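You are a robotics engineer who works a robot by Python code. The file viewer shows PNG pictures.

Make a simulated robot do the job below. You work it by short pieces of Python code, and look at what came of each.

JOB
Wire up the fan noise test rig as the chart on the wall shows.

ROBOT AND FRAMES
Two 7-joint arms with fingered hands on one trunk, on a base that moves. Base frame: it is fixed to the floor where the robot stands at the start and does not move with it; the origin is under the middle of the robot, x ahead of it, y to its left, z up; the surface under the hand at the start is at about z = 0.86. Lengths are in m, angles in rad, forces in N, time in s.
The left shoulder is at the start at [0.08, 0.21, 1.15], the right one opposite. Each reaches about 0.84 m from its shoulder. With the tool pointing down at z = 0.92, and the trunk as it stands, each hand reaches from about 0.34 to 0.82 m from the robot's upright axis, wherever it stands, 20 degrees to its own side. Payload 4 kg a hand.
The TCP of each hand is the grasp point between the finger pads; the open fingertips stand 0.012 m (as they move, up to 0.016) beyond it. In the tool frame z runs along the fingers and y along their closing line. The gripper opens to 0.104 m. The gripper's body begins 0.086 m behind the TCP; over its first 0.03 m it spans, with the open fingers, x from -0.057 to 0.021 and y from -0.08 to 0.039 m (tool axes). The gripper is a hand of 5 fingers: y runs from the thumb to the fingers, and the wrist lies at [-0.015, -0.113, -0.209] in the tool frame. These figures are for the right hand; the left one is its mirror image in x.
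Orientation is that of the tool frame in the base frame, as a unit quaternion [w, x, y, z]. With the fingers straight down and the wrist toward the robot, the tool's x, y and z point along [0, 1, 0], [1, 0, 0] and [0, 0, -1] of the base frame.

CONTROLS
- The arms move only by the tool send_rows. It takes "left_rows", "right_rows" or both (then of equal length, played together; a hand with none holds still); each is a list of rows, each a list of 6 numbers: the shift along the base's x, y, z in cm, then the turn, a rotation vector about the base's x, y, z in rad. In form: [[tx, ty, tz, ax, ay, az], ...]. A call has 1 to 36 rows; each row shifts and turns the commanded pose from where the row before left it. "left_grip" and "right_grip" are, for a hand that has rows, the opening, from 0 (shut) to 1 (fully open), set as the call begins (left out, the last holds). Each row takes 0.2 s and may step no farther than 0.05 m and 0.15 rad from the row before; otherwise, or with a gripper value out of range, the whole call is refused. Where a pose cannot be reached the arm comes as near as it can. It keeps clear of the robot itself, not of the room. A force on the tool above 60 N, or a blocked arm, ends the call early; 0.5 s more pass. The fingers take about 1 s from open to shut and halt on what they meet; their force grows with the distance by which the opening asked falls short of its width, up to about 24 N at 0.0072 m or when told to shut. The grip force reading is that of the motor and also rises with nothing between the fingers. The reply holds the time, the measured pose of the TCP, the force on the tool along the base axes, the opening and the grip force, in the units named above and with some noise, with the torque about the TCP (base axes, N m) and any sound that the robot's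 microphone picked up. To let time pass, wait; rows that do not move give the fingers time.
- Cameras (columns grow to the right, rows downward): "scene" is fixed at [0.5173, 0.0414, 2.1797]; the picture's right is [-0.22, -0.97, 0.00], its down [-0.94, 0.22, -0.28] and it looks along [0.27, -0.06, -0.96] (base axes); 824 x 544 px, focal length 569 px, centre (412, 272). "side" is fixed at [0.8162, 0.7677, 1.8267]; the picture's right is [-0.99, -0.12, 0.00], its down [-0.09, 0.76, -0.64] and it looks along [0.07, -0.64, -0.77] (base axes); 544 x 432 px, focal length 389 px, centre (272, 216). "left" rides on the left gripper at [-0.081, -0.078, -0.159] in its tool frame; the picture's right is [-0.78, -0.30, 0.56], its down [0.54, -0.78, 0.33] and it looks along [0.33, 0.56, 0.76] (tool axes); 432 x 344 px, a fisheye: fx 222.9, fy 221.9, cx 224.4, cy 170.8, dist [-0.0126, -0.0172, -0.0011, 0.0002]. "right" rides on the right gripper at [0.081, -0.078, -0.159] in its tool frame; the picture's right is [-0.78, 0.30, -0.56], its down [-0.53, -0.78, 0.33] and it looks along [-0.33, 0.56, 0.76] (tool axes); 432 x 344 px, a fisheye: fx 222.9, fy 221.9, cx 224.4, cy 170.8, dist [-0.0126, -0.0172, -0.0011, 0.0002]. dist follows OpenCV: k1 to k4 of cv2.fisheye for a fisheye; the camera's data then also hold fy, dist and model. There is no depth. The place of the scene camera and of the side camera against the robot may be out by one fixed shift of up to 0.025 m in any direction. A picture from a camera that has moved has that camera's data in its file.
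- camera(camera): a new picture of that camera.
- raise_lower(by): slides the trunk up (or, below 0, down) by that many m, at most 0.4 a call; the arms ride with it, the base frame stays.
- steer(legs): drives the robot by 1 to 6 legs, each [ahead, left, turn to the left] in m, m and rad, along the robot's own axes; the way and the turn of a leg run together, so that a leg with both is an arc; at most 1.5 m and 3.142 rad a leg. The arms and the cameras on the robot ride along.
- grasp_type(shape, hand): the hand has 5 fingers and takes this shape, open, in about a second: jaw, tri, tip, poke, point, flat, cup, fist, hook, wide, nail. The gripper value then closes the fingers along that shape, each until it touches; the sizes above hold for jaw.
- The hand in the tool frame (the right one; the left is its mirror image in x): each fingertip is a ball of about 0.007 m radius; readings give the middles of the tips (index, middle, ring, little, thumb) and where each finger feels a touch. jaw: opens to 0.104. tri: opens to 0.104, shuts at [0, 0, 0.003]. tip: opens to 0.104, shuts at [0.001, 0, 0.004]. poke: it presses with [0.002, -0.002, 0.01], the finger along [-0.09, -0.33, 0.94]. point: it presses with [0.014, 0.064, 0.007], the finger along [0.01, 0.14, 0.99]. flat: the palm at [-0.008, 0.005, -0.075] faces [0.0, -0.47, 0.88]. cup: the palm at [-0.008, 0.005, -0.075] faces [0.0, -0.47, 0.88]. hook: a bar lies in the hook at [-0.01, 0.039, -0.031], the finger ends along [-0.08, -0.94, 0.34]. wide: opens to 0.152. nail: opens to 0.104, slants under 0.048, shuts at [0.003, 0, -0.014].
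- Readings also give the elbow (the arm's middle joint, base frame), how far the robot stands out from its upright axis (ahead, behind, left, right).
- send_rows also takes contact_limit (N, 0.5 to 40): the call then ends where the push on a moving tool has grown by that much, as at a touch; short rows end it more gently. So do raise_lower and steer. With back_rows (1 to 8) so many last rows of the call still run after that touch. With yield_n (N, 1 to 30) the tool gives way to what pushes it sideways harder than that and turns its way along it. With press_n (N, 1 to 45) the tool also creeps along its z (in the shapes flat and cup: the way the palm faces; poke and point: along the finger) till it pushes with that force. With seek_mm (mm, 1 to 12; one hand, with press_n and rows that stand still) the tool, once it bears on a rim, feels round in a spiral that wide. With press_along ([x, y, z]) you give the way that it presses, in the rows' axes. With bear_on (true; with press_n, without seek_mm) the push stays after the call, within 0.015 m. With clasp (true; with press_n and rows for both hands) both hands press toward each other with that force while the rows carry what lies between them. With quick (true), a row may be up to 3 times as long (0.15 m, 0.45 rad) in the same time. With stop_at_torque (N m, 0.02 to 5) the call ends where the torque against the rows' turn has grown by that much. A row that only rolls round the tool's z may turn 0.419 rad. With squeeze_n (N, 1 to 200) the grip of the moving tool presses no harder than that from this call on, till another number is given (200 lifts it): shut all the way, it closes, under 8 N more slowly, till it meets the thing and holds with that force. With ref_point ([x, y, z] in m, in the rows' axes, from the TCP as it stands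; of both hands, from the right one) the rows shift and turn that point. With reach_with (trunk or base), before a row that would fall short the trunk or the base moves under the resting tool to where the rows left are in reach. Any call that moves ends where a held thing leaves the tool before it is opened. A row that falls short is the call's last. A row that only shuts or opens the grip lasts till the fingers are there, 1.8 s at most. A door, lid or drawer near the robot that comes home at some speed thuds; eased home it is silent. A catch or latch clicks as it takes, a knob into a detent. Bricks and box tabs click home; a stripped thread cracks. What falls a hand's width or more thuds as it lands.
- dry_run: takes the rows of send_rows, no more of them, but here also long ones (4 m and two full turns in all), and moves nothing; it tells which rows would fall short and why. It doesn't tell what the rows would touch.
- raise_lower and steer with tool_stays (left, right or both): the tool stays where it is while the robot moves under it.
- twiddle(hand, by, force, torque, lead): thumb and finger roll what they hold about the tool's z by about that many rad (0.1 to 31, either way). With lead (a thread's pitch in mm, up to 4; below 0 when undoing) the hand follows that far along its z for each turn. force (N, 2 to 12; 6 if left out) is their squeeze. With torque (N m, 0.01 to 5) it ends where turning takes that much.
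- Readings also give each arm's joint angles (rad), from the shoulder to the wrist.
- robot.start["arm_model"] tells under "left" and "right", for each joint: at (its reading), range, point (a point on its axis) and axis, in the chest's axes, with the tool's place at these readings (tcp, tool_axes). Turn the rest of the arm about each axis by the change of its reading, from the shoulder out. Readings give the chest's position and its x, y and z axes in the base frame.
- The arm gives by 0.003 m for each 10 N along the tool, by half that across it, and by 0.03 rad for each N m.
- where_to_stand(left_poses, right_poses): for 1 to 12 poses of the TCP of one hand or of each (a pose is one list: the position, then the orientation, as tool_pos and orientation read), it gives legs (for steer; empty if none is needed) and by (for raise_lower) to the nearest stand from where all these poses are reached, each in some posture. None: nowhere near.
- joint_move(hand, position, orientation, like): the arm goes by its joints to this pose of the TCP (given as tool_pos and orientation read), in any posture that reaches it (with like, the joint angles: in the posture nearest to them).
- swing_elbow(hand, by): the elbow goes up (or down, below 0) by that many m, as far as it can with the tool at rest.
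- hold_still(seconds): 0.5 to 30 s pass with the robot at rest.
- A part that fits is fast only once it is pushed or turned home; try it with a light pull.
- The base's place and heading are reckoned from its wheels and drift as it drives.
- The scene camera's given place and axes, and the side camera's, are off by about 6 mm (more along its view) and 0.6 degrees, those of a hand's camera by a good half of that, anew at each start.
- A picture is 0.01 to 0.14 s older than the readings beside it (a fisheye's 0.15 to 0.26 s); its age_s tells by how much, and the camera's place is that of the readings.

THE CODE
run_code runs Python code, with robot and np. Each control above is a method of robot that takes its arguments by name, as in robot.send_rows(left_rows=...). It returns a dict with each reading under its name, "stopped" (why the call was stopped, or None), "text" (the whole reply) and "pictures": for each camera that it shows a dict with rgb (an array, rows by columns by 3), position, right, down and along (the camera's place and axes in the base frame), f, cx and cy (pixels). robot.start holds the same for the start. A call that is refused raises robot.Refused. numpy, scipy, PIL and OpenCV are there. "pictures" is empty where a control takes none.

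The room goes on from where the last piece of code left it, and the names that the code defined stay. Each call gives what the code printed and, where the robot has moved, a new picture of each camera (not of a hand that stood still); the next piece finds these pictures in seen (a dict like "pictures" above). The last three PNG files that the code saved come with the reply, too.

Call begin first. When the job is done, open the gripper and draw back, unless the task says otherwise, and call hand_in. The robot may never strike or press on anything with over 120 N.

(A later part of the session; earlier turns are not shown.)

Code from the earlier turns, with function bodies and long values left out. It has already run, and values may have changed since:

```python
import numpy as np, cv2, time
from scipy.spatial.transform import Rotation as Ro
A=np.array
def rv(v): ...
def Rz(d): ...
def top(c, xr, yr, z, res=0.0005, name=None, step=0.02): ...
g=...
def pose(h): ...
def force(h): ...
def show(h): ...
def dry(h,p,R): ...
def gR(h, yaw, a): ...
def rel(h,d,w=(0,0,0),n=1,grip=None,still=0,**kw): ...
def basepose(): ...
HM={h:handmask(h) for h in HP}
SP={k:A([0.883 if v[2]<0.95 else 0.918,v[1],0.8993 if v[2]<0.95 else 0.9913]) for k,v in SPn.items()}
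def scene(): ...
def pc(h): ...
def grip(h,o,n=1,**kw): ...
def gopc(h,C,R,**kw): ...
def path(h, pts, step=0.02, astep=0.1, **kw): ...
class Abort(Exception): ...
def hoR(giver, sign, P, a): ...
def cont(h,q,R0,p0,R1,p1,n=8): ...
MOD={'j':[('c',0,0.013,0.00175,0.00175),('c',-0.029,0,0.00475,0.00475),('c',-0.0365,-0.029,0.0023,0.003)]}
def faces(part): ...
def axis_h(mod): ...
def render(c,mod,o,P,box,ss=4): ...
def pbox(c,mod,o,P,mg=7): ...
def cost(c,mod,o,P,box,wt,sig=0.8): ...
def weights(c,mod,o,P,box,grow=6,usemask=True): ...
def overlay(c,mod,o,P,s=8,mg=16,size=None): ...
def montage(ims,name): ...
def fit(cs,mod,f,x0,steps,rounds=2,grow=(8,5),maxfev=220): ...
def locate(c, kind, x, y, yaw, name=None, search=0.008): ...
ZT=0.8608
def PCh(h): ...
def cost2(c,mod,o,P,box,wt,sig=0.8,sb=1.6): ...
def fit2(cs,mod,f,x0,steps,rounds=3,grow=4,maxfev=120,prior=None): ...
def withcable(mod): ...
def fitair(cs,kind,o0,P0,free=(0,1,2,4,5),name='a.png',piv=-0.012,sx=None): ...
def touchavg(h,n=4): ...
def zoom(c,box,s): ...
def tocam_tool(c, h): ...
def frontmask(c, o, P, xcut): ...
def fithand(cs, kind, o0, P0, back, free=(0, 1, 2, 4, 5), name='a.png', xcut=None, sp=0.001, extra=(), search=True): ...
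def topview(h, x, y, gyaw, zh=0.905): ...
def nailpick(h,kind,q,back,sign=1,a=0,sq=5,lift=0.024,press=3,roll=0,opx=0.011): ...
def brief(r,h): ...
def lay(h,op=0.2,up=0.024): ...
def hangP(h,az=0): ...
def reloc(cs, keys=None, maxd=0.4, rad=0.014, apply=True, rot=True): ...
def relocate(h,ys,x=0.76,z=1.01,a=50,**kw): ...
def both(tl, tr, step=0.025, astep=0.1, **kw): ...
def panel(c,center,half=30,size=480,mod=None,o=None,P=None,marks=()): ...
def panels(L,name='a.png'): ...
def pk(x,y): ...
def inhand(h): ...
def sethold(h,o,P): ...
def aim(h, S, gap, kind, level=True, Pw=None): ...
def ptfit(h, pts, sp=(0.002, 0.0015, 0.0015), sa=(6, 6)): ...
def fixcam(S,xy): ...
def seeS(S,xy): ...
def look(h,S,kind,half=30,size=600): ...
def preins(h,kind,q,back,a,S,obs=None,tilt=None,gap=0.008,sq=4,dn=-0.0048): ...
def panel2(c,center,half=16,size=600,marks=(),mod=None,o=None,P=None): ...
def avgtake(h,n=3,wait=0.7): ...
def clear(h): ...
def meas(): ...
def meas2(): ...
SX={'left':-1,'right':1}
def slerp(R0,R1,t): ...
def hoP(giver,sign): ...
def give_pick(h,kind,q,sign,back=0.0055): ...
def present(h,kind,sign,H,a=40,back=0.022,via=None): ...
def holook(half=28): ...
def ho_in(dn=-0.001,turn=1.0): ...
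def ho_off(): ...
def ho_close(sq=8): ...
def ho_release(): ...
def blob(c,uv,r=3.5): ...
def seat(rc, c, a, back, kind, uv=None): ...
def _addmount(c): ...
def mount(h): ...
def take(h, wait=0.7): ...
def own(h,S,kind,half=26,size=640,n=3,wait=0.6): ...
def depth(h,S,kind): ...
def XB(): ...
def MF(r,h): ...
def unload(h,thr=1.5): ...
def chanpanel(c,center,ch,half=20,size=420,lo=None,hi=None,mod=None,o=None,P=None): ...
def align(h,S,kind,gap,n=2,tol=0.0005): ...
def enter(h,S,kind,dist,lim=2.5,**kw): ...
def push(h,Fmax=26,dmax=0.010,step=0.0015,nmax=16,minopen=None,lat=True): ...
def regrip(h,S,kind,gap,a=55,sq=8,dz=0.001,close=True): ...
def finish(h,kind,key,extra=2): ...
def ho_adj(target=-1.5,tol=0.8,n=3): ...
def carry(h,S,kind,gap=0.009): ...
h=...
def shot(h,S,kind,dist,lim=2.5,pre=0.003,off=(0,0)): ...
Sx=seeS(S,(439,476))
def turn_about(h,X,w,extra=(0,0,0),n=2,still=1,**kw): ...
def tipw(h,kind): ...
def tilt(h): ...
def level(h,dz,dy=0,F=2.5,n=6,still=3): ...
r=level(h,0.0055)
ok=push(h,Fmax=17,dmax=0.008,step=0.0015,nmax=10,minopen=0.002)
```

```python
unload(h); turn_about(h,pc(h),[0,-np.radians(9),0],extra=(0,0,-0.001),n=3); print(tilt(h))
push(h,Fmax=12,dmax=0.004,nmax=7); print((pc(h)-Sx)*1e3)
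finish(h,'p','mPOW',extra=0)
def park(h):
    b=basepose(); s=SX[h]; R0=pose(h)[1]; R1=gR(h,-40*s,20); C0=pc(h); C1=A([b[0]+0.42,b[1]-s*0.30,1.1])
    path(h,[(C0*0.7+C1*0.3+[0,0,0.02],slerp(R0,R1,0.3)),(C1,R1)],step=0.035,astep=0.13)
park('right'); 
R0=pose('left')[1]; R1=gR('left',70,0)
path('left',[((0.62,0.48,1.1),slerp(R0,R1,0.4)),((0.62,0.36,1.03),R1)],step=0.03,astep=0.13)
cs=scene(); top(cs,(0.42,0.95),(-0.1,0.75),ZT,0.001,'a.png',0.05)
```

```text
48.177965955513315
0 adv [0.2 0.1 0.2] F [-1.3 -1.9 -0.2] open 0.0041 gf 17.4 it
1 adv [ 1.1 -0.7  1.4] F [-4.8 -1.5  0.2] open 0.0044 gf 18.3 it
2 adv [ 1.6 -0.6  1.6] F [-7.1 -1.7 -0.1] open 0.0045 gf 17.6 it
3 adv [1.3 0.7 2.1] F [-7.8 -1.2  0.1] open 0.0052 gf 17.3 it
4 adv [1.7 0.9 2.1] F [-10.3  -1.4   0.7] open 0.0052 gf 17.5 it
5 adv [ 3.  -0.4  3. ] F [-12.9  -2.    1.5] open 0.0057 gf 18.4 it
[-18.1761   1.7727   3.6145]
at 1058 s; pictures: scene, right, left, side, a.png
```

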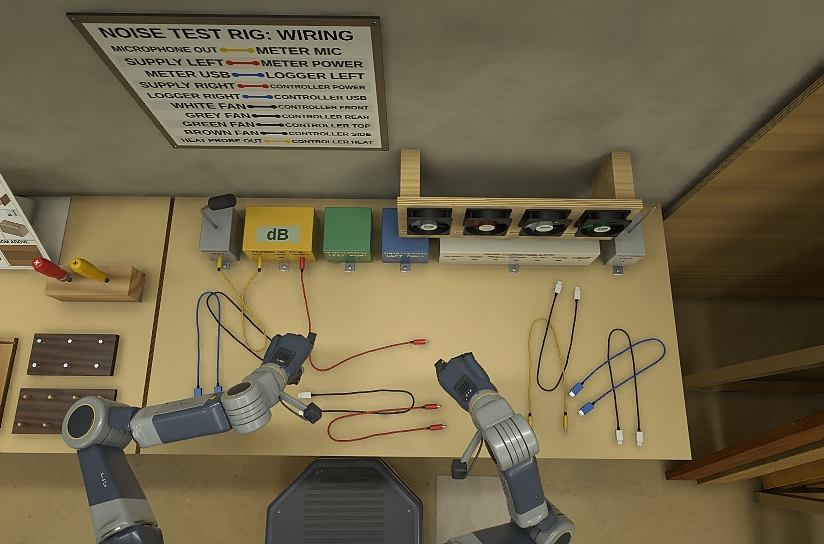

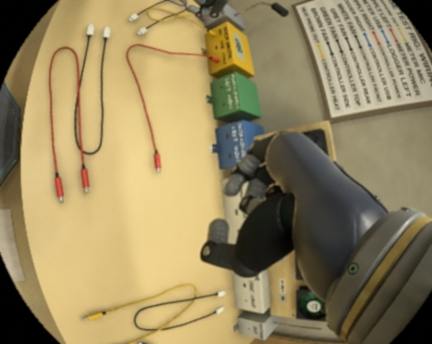

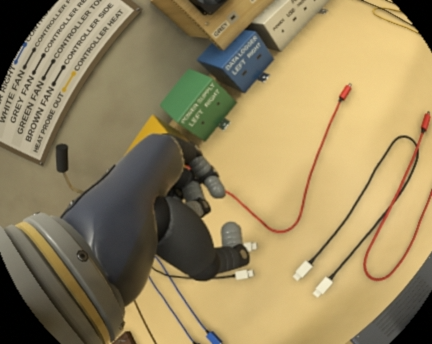

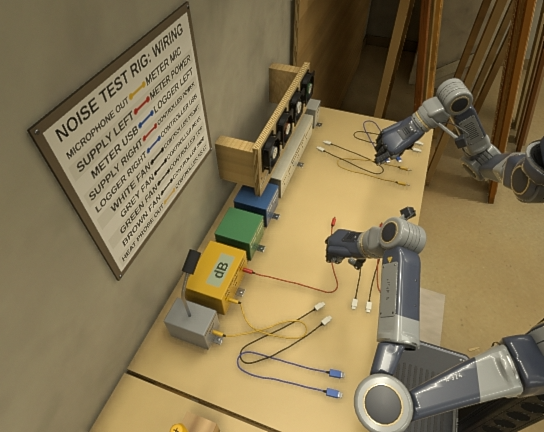

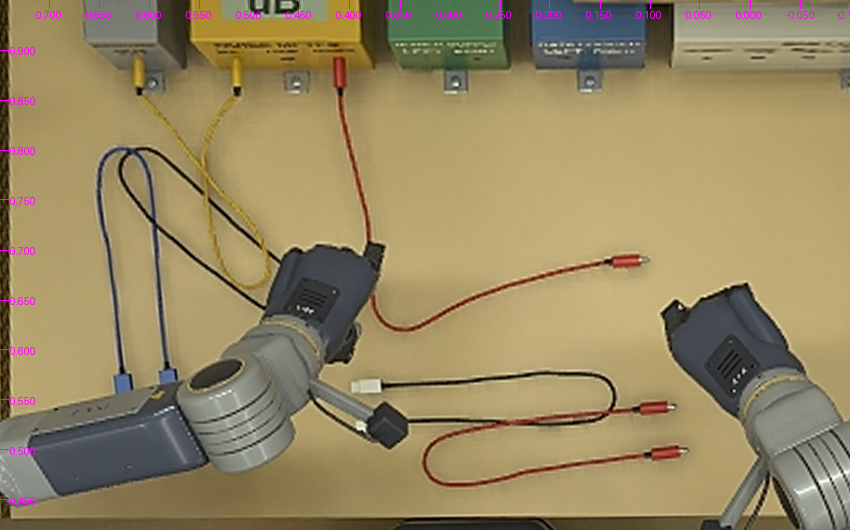

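```python
GB={'j':(0.0055,0.022),'p':(0.005,0.0215)}
def seek(h,kind,x,y,yaw,sign,search=0.008):
    gy=(yaw+(180 if sign>0 else 0)+180)%360-180; p=Rz(yaw)@A([1.,0,0])
    c=topview(h,x-0.01*p[0],y-0.01*p[1],gy); g.c=c; return locate(c,kind,x,y,yaw,'b.png',search=search)
def fetch(h,kind,q,sign=1,a=44,H=None):
    b=basepose(); H=(b[0]+0.53,b[1]+0.04*SX[h],1.03 if sign>0 else 1.06) if H is None else H
    give_pick(h,kind,q,sign,back=GB[kind][0]); present(h,kind,sign,H,a=a,back=GB[kind][1])
q=seek('left','p',0.688,0.111,-88,1)
if np.hypot(q[0]-0.688,q[1]-0.111)<0.012: fetch('left','p',q)
```

```text
plug front [0.6888 0.1084] yaw -87.7 cost 274
  tipz 0.8662 0.8672 open 0.0217 gf 0.1 F [1.  0.2 4.3] touch i[-5.6 14.1 -6.5]
  tipz 0.8655 0.8672 open 0.0074 gf 5.2 F [ 0.5 -1.   3.3] touch i[ -5.4   7.7 -10.9] t[ -2.3  -7.5 -15.2]
  tipz 0.8883 0.8898 open 0.0070 gf 5.5 F [ 0.3 -0.4  0.4] touch i[ -3.7   5.3 -14.3] t[ -3.4  -6.7 -14.4]
path err 229.7 mm 141.0 deg
left t=1074.8 p [0.6904 0.1144 0.8989] F [0.2 0.3 0.3] M [0.01 0.02 0.02] open 0.0057 gf 8.0 stop: None
low elbow [ 0.2993 -0.0041  0.9561]
low elbow [0.2805 0.0398 0.9332]
left tcp [0.69  0.117 0.897] elbow [0.484 0.416 1.126] q [-0.604, 1.297, -1.342, 0.635, 0.592, -1.306, 1.374]
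right tcp [0.679 0.08  0.929] elbow [0.28  0.04  0.933] q [1.091, 0.428, -0.59, 1.122, 1.976, -1.538, -2.073]
chest [0.1618 0.3476 1.2146] base [0.1611 0.3487 0.6875]
at 1080 s; pictures: scene, right, left, side, b.png, a.png
```

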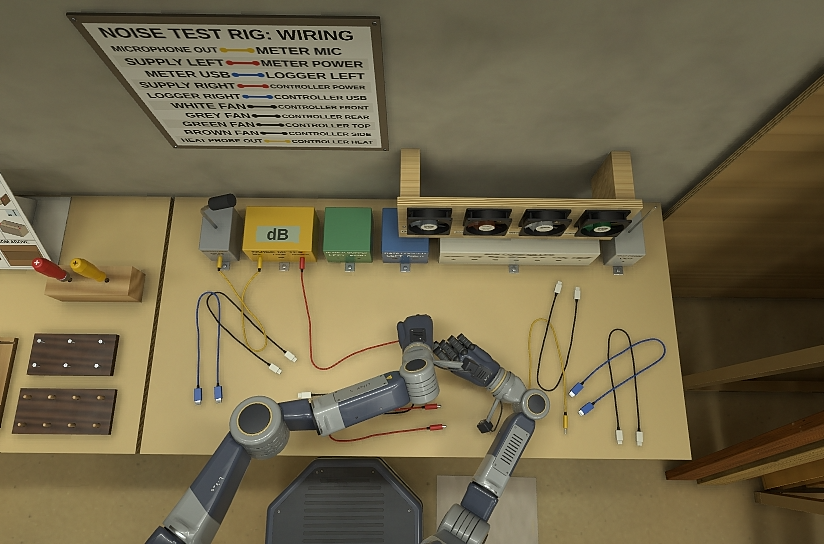

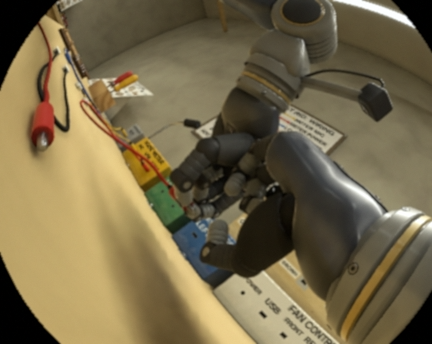

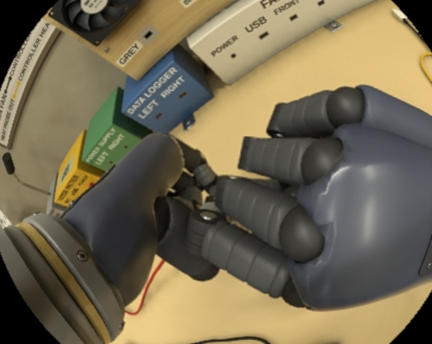

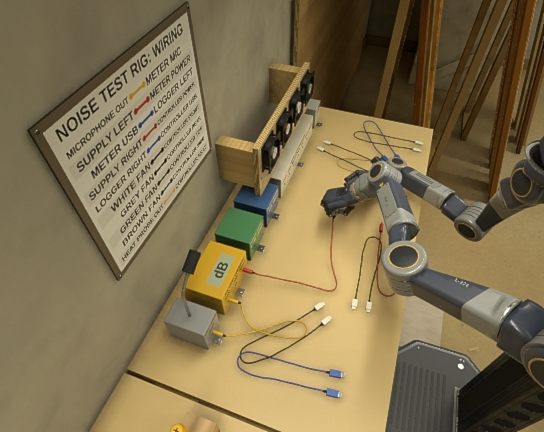

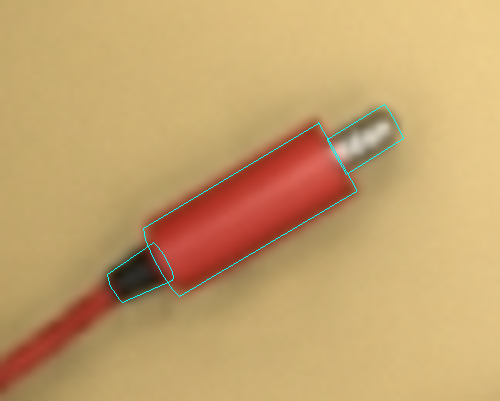

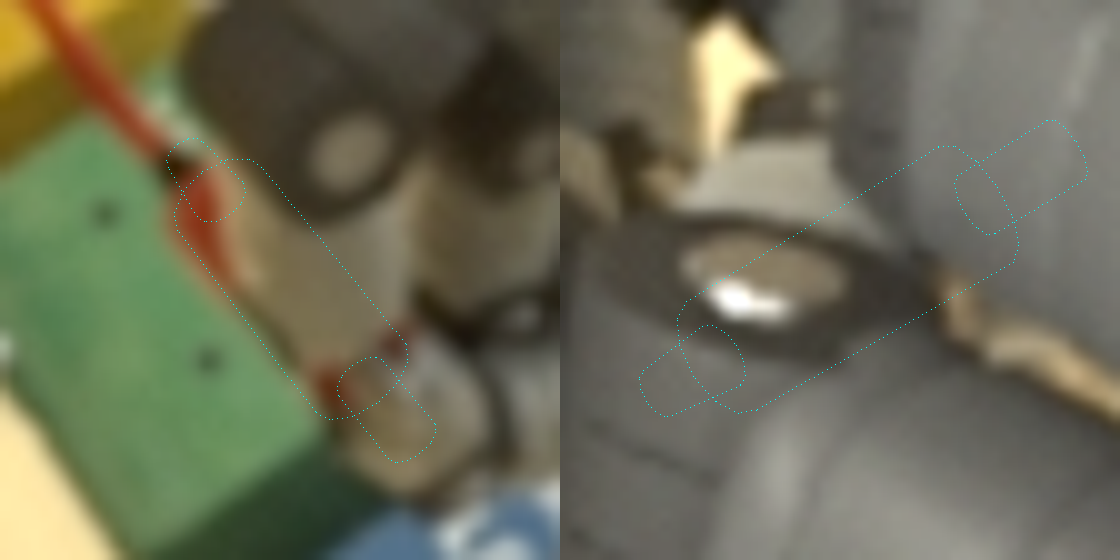

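```python
show('right'); show('left')
_path0=path; _gopc0=gopc
def _chk(h,C,R,r,kw):
    p1,R1=pose(h); e=np.linalg.norm(pc(h)-A(C)); ea=np.degrees(Ro.from_matrix(R1@R.T).magnitude())
    if (e>0.02 or ea>6) and not r['stopped']:
        print([l for l in r['text'].split('\n') if not l.startswith(('left','right','time','trunk','robot','stands','chest'))]); raise Abort('fell short')
def path(h,pts,**kw):
    r=_path0(h,pts,**kw); _chk(h,*pts[-1],r,kw); return r
def gopc(h,C,R,**kw):
    r=_gopc0(h,C,R,**kw); _chk(h,C,R,r,kw); return r
R=pose('right')[1]
gopc('right',pc('right')+[0,-0.09,0.07],R,step=0.02)
gopc('right',(0.60,-0.13,1.1),gR('right',-20,30))
p0,R0=pose('left'); print(dry('left',p0+[0,0,0.05],R0)); brief(g.st,'left')
```

```text
right t=1080.0 p [0.6789 0.0801 0.9286] F [ 0.1 -2.9  0.9] M [0.16 0.04 0.05] open 0.0248 gf 0.2 stop: None
left t=1080.0 p [0.69   0.1169 0.8971] F [-0.6  2.5 -1. ] M [-0.17 -0.03 -0.1 ] open 0.0063 gf 7.9 stop: None
low elbow [ 0.3026 -0.0185  0.9675]
every row is in reach
left fingertips at the last pose, as now bent (base frame): [[0.703, -0.061, 0.962], [0.694, -0.047, 1.006], [0.697, -0.03, 1.013], [0.697, -0.018, 1.018], [0.683, -0.056, 0.963]]
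  tipz 0.9127 0.9140 open 0.0063 gf 7.7 F [ 0.2 -0.3 -0.3] touch i[ -3.2   5.  -14.4] t[ -3.1  -8.  -13.9]
at 1084 s; pictures: scene, right, side
```

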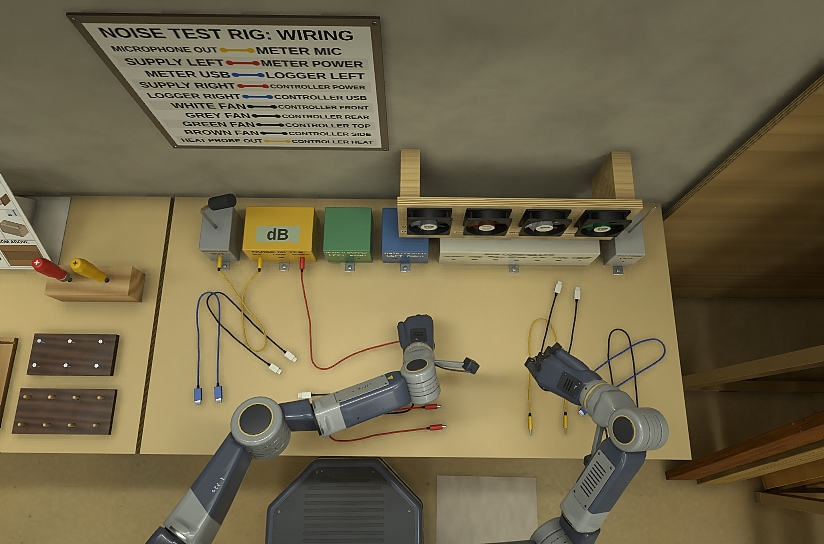

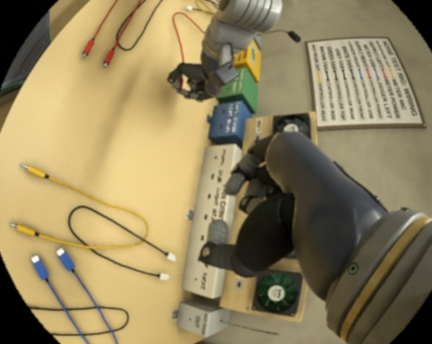

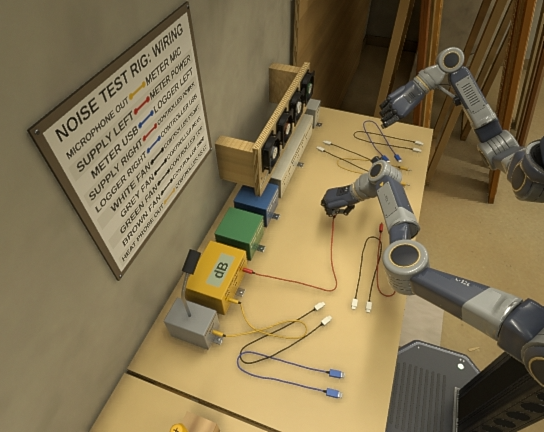

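```python
b=basepose(); present('left','p',1,(b[0]+0.53,b[1]-0.04,1.03),a=44,back=0.0215)
```

```text
low elbow [0.3859 0.6032 0.9544]
low elbow [0.2928 0.0423 0.936 ]
low elbow [0.2735 0.0799 0.9213]
left tcp [0.688 0.296 1.037] elbow [0.383 0.602 0.958] q [0.208, 0.593, -0.478, 1.159, 1.768, -1.36, 1.703]
right tcp [0.686 0.281 1.049] elbow [0.274 0.08  0.921] q [0.855, 0.271, -0.785, 1.754, 1.716, -0.955, -1.649]
chest [0.1595 0.3482 1.2149] base [0.1611 0.3487 0.6875]
at 1096 s; pictures: scene, right, left, side, a.png
```

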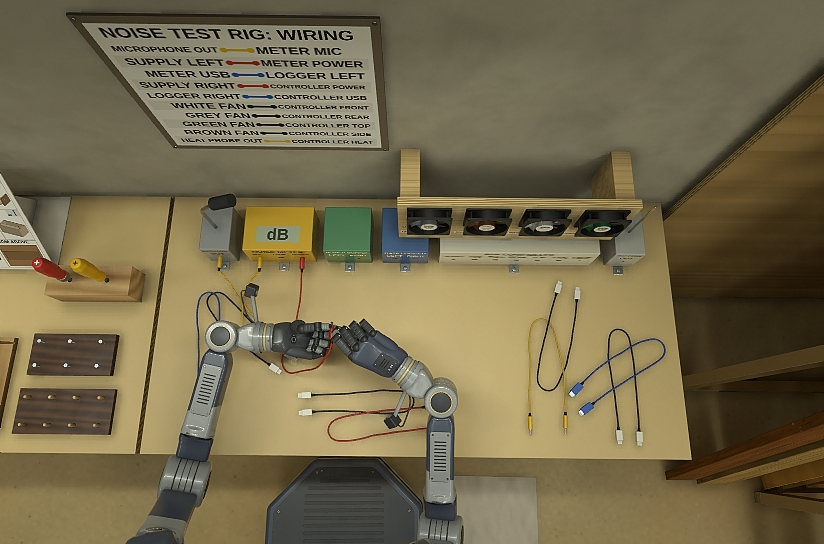

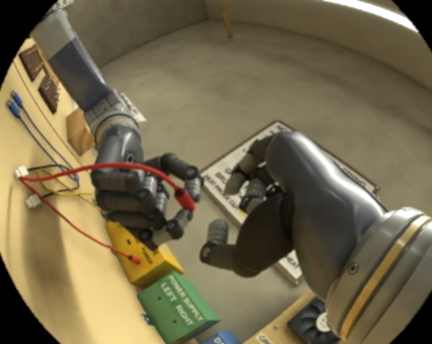

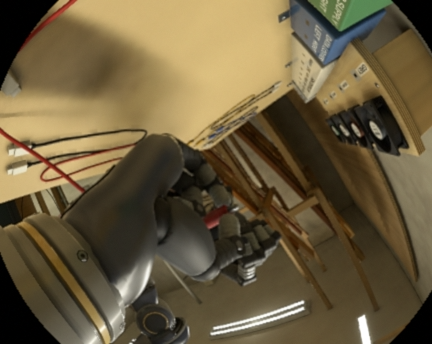

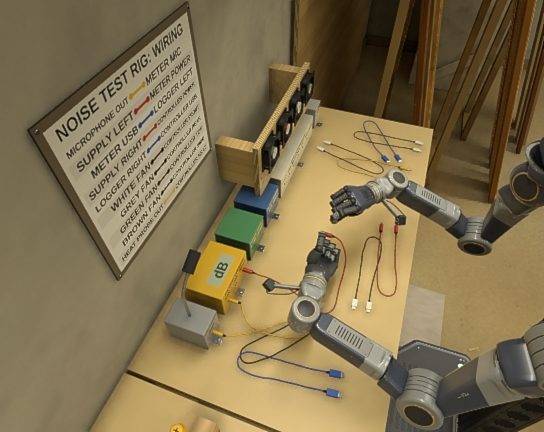

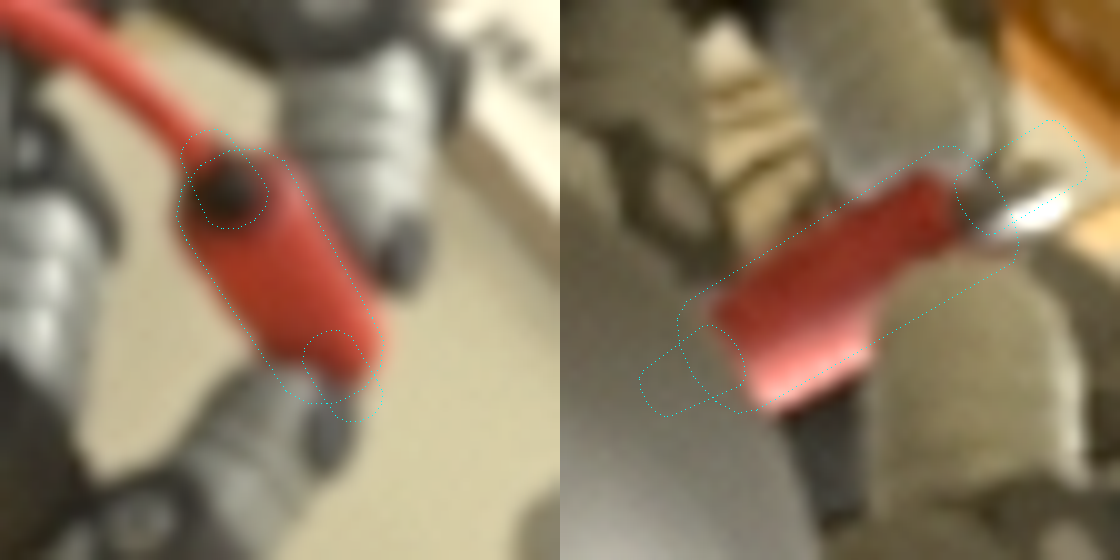

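```python
def away(h):
    b=basepose(); s=SX[h]; R0=pose(h)[1]; R1=gR(h,-50*s,15); C0=pc(h); C1=A([b[0]+0.40,b[1]-s*0.24,1.1])
    path(h,[(C0+[-0.03,-s*0.06,0.03],R0),(C1*0.7+C0*0.3+[0,0,0.02],slerp(R0,R1,0.4)),(C1,R1)],step=0.04,astep=0.14)
ptfit('left',[(-0.0285,(228,192)),(0,(332,345)),(0.009,(1062,182)),(0,(965,215)),(-0.018,(785,328))])
ho_in(); ok=ho_adj(); print(ok)
if ok:
    ho_close(12); ho_release()
    gopc('left',pc('left')+[-0.08,0.14,0.06],pose('left')[1],step=0.04)
    h='right'; S=SP['sL']; co=carry(h,S,'p')
```

```text
pt fit shift [-2.   0.3  0.9] pitch,yaw [-1.1  2.2] res px [-0.2 -0.5  0.2 -0.3 -0.5 -0.7  0.   1.   0.7 -1.1]
low elbow [0.271  0.0906 0.9197]
low elbow [0.2655 0.0959 0.9176]
seat [-3.1  0.4] [223.6 204.7]
seat [-2.  -1.8] [221.4 203. ]
True
  tipz 1.0397 1.0225 open 0.0063 gf 12.3 F [-0.5 -0.1  0.3] touch i[ 1.4  3.9 -9.2] t[  1.   -7.1 -11.5]
  tipz 1.0213 1.0383 open 0.0057 gf 8.6 F [ 0.4  0.1 -1.5] touch i[ -2.8   4.5 -13.1] t[ -3.7  -7.3 -13.3]
  tipz 1.0395 1.0223 open 0.0063 gf 11.8 F [0.1 0.5 0.4] touch i[ 1.6  3.8 -8.9] t[  1.   -7.  -11.6]
low elbow [0.3296 0.6372 0.9378]
tip-socket mm [-8.  -0.5 -0.3]
  tipz 0.8983 0.9009 open 0.0051 gf 12.1 F [ 0.4  0.3 -0.3] touch i[  5.1   3.3 -11.6] t[  4.1  -6.7 -12.8]
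at 1114 s; pictures: scene, right, left, side, a.png
```

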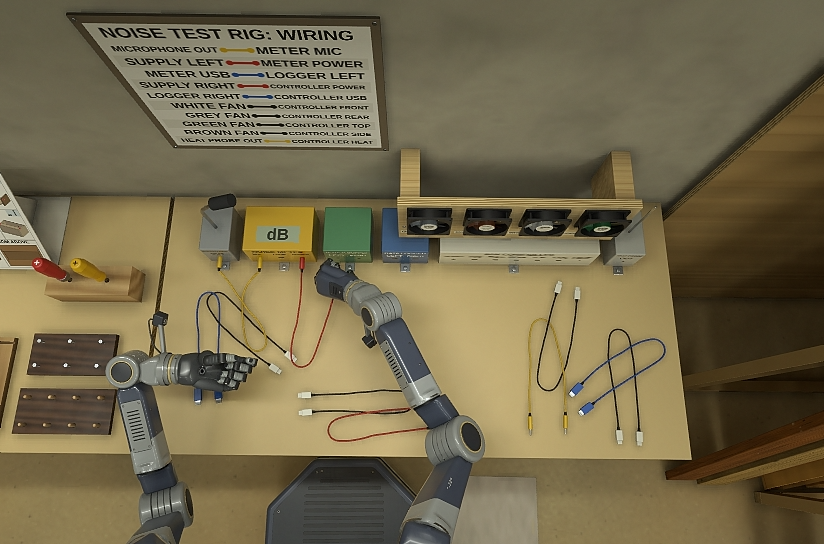

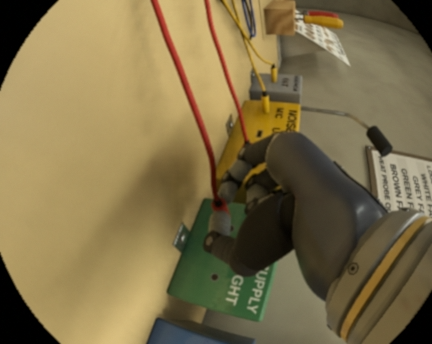

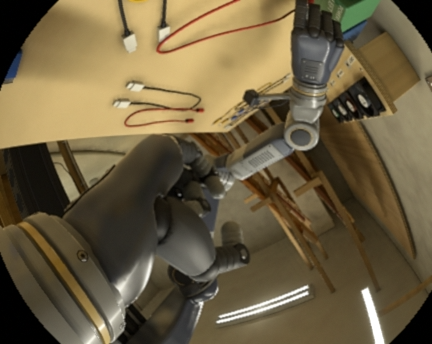

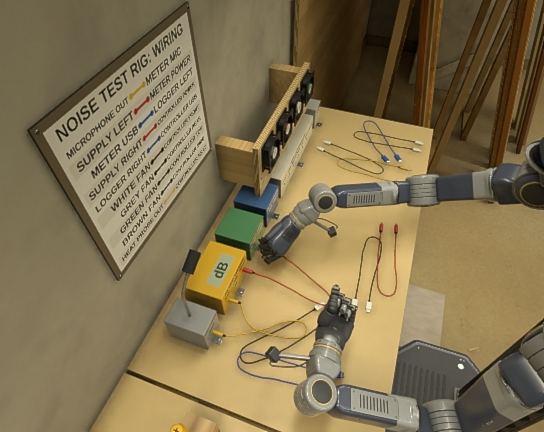

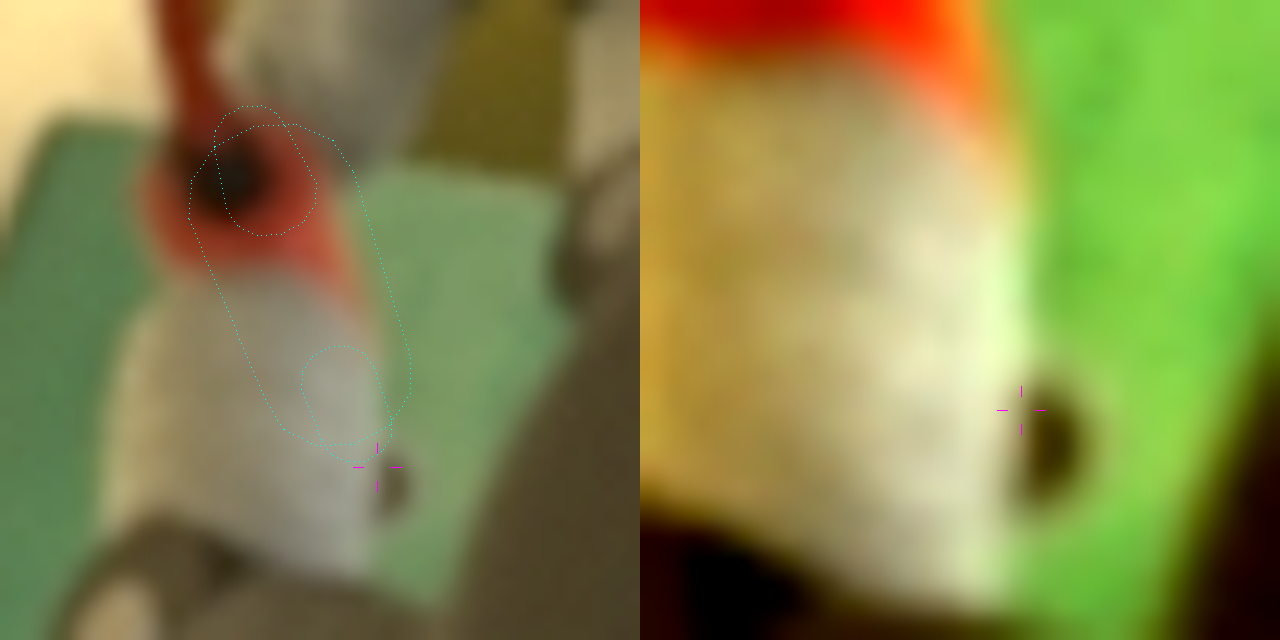

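```python
Sx=seeS(S,(377,486))
ptfit(h,[(-0.0285,(232,181)),(0,(305,378))])
r=shot(h,Sx,'p',0.008,lim=3); brief(r,h); print((pc(h)-Sx)*1e3)
co=own(h,Sx,'p')
```

```text
socket seen off by [ 0.  -1.6  0.4]
pt fit shift [-0.9 -0.5 -2.1] pitch,yaw [ 0.1 -0.8] res px [ 0.1  0.   0.  -0. ]
offset [-8.9  0.1 -2.8]
depth [ 3.3  0.  -0.4] F [-0.4 -0.1  0.1] touch
  tipz 0.9028 0.9026 open 0.0054 gf 11.8 F [-1.5  1.   0.2] touch i[  2.5   4.5 -10.9] t[  4.3  -7.9 -10.1]
[-27.1231   2.7584   4.0568]
tip-socket mm [ 3.2 -0.  -0.3]
at 1118 s; pictures: scene, right, side, a.png
```

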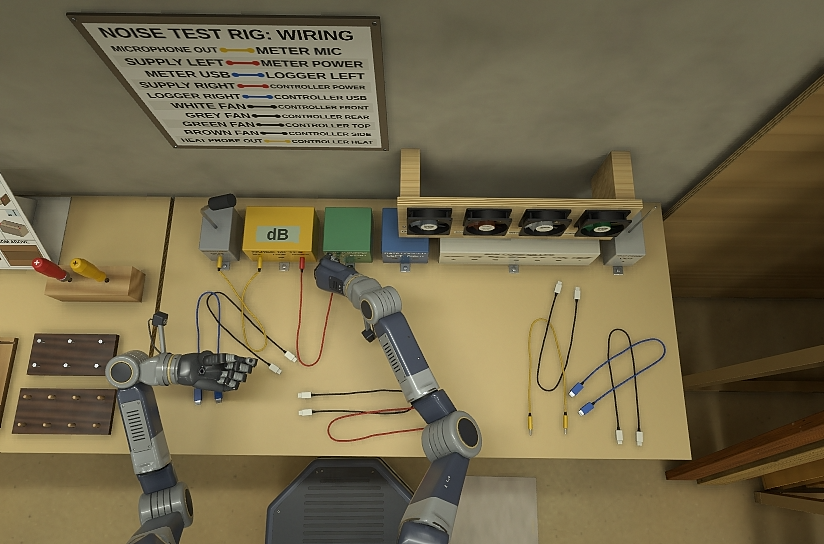

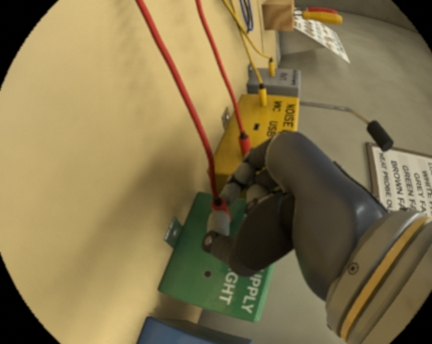

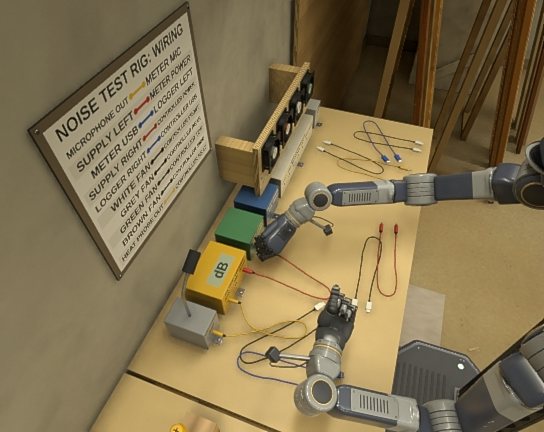

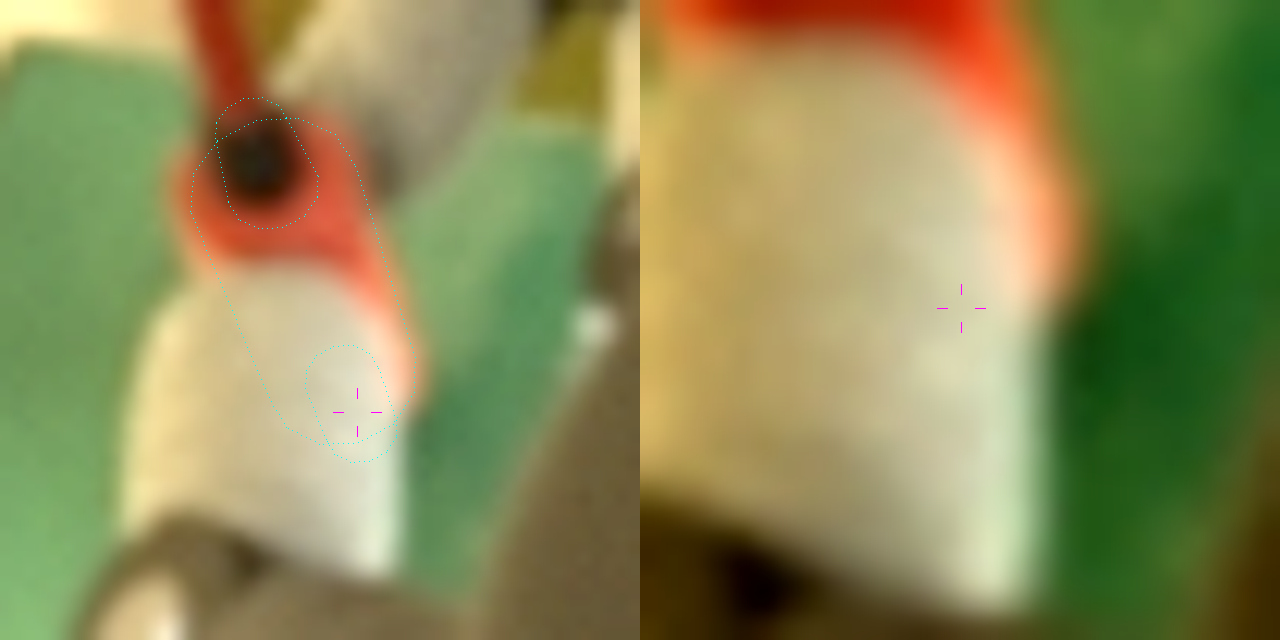

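```python
grip(h,0,1,squeeze_n=18)
ok=push(h,Fmax=17,dmax=0.010,step=0.0015,nmax=14,minopen=0.002)
print(ok,(pc(h)-Sx)*1e3); brief(g.st,h)
if ok: finish(h,'p','sL',extra=1)
c=take(h); panels([panel(c,Sx-[0.015,0,0],30,500,MOD['p'],Sx,np.eye(3))])
```

```text
0 adv [0.4 0.1 0.2] F [-5.   1.2 -0. ] open 0.0049 gf 18.3 it
1 adv [1.5 1.  0.5] F [-6.3  0.3 -0.1] open 0.0049 gf 17.9 it
2 adv [2.3 0.3 0.7] F [-7.8  0.8 -0.1] open 0.0049 gf 18.8 it
3 adv [1.3 1.5 0.3] F [-9.8  0.7  0.1] open 0.0050 gf 18.3 it
4 adv [ 6.8 -0.5  0.5] F [-7.9 -0.1  0.6] open 0.0050 gf 17.7 it
['heard: snap']
5 adv [6.8 0.8 0.1] F [-8.2  0.5  0. ] open 0.0047 gf 17.6 it
True [-20.348    3.2656   4.3644]
  tipz 0.9023 0.9046 open 0.0047 gf 17.6 F [-7.6  0.5 -0.1] touch i[ 1.3  4.2 -8.1] t[ 2.1 -7.1 -8.8]
0 adv [0.4 0.2 0.2] F [-9.   0.3  0.7] open 0.0047 gf 18.1 it
at 1132 s; pictures: scene, right, side, a.png
```

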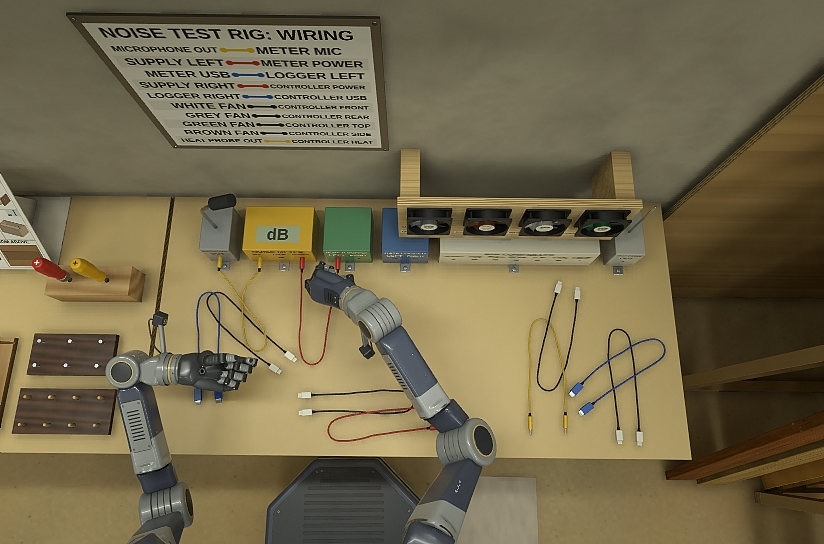

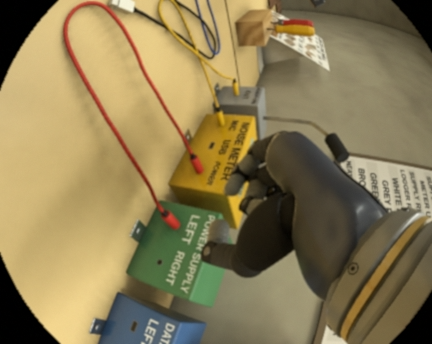

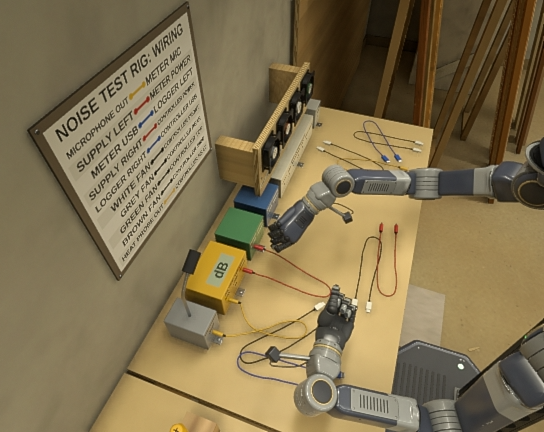

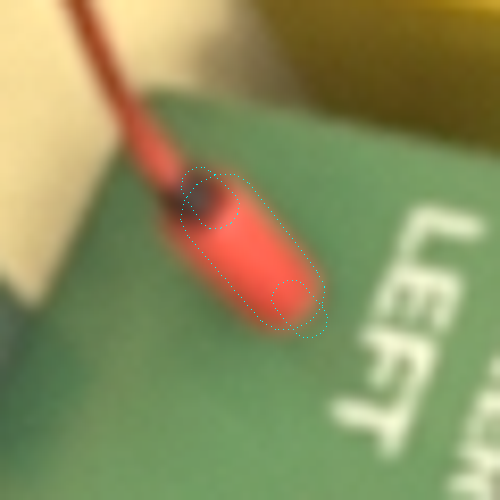

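```python
def park(h,dy=0.42):
    b=basepose(); s=SX[h]; R0=pose(h)[1]; R1=gR(h,-30*s,25); C0=pc(h); C1=A([b[0]+0.42,b[1]-s*dy,1.1])
    path(h,[(C0*0.7+C1*0.3+[0,0,0.03],slerp(R0,R1,0.3)),(C1,R1)],step=0.04,astep=0.14)
park('right')
R0=pose('left')[1]; R1=gR('left',10,0)
path('left',[((0.62,0.52,1.1),slerp(R0,R1,0.5)),((0.62,0.56,1.0),R1)],step=0.03,astep=0.13)
c=topview('left',0.555,0.60,10,zh=0.885); c=avgtake('left',wait=0); c['occ']=HM['left']; cU1=c
top(c,(0.52,0.60),(0.55,0.66),ZT+0.008,0.0001,'a.png',0.01)
```

```text
at 1142 s; pictures: scene, right, left, side, a.png
```

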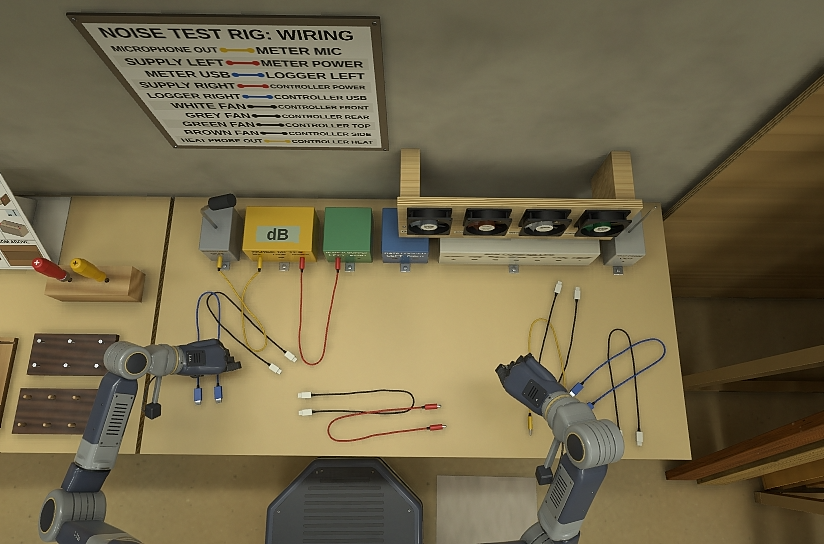

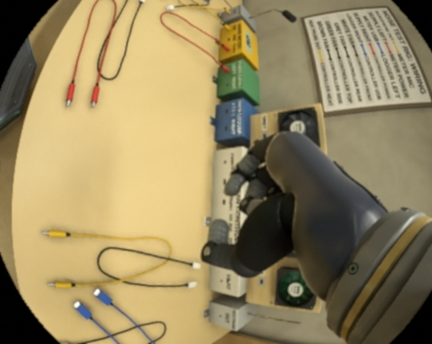

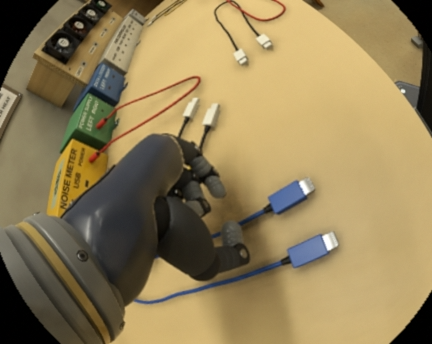

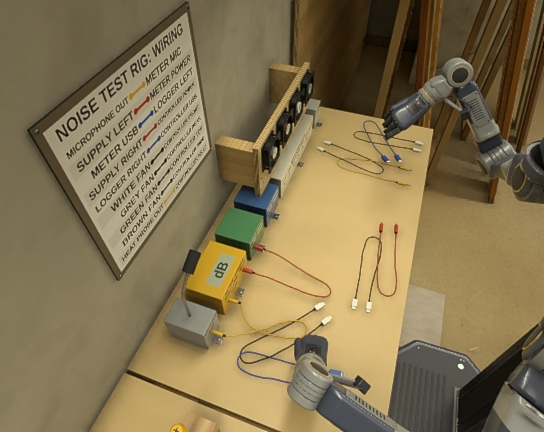

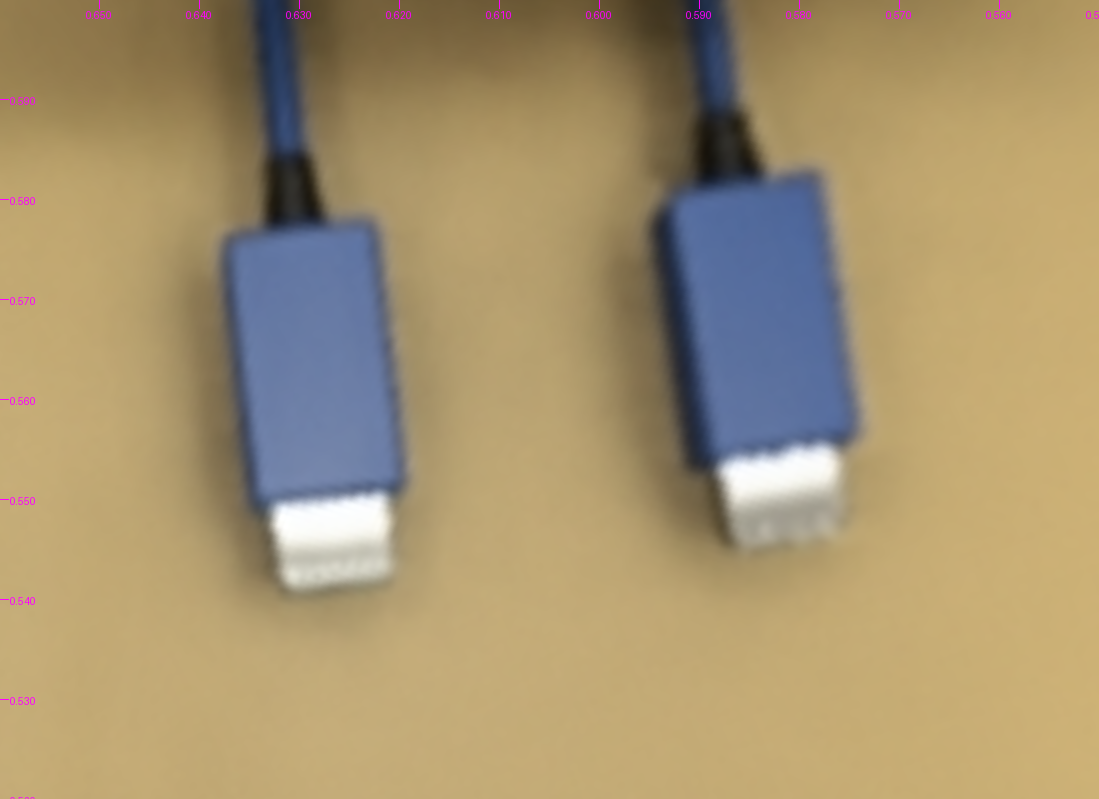

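```python
gopc('left',(0.615,0.565,0.93),gR('left',5,25)); gopc('left',(0.63,0.555,0.915),gR('left',5,52),step=0.02)
c=avgtake('left',n=4); cU2=c; print(c['position'])
panels([panel(c,A([0.555,0.628,ZT+0.004]),32,600),panel(c,A([0.56,0.583,ZT+0.004]),32,600)])
```

```text
low elbow [0.1969 0.7133 0.9598]
[0.4642 0.6174 0.9416]
at 1146 s; pictures: scene, left, side, a.png
```

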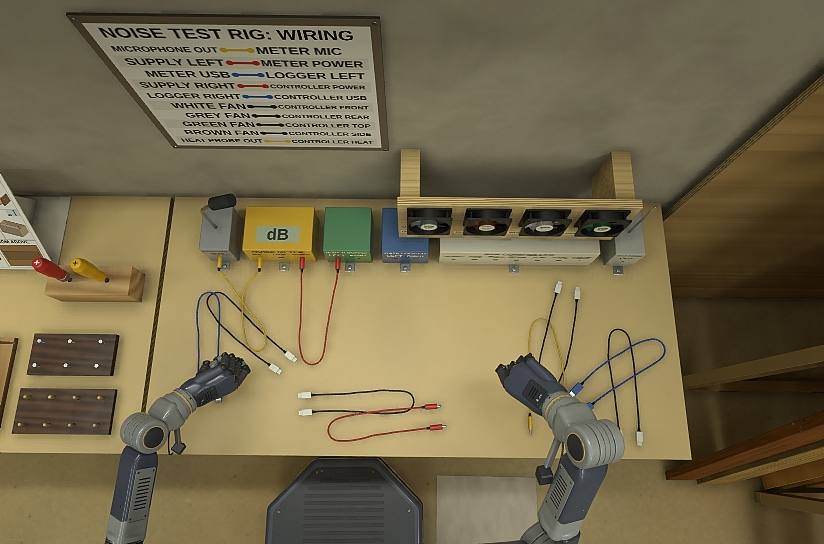

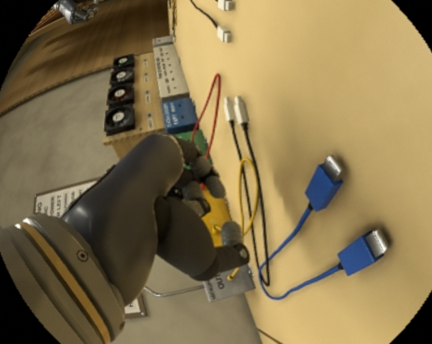

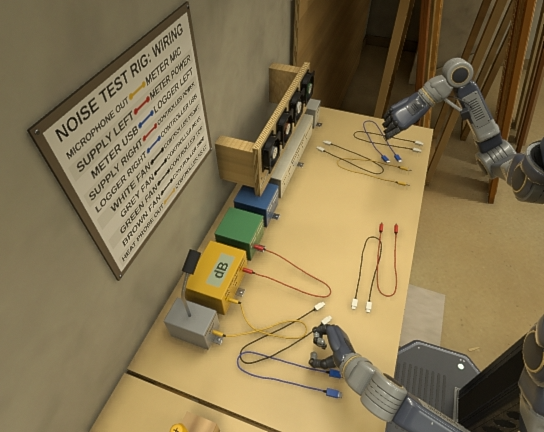

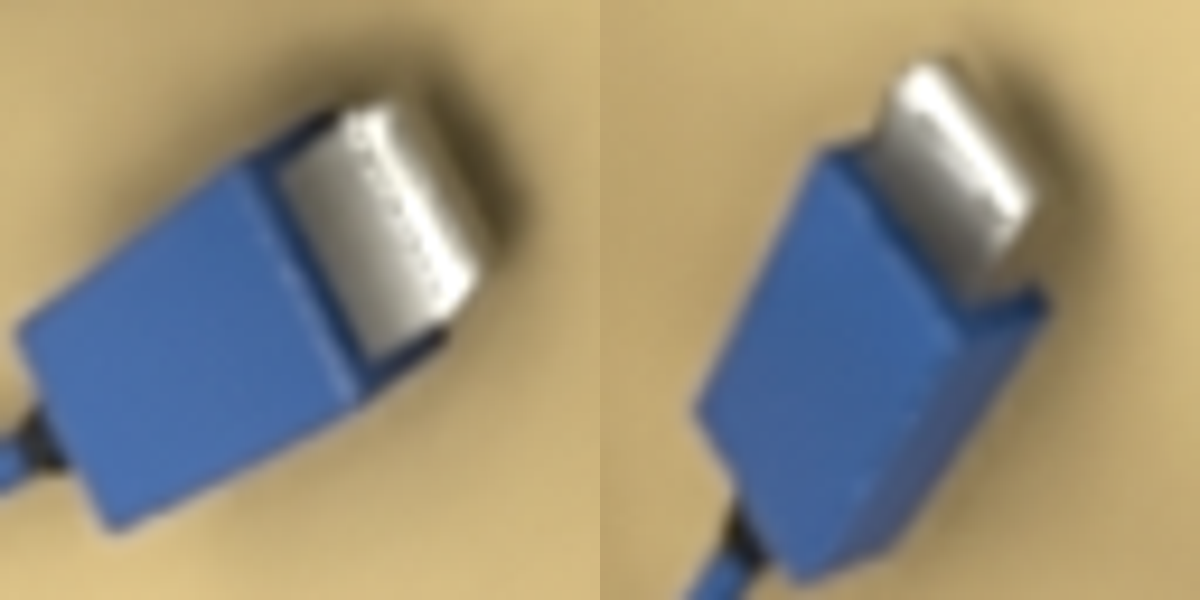

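```python
def mk(L,a,b,nl,na,nb): return [('b',0,nl,na,nb),('b',-L,0,a,b),('c',-L-0.0075,-L,0.0023,0.003)]
f=lambda x:(A([x[0],x[1],ZT+x[5]]),Rz(x[2]))
ims=[]
for cc in (cU1,cU2):
  for q0 in ((0.5555,0.583,-173),(0.5505,0.627,-173)):
    x,s=fit([cc],lambda x:mk(x[3],x[4],x[5],0.009,0.0059,0.00225),f,list(q0)+[0.0275,0.0077,0.004],[0.0015,0.0015,3,0.001,0.0005,0.0005],rounds=2,maxfev=150)
    print(x,s); ims.append(overlay(cc,mk(x[3],x[4],x[5],0.009,0.0059,0.00225),*f(x),size=330))
montage(ims,'a.png')
```

```text
[   0.5555    0.5819 -171.628     0.0267    0.0074    0.0042] 380.7554574136738
[   0.5507    0.6272 -173.5424    0.0271    0.0075    0.004 ] 293.3115570267909
[   0.5588    0.5804 -170.5255    0.026     0.008     0.0024] 695.8260013153161
[   0.556     0.6271 -173.5757    0.0285    0.0078    0.0011] 673.8440147904738
at 1146 s; pictures: a.png
```

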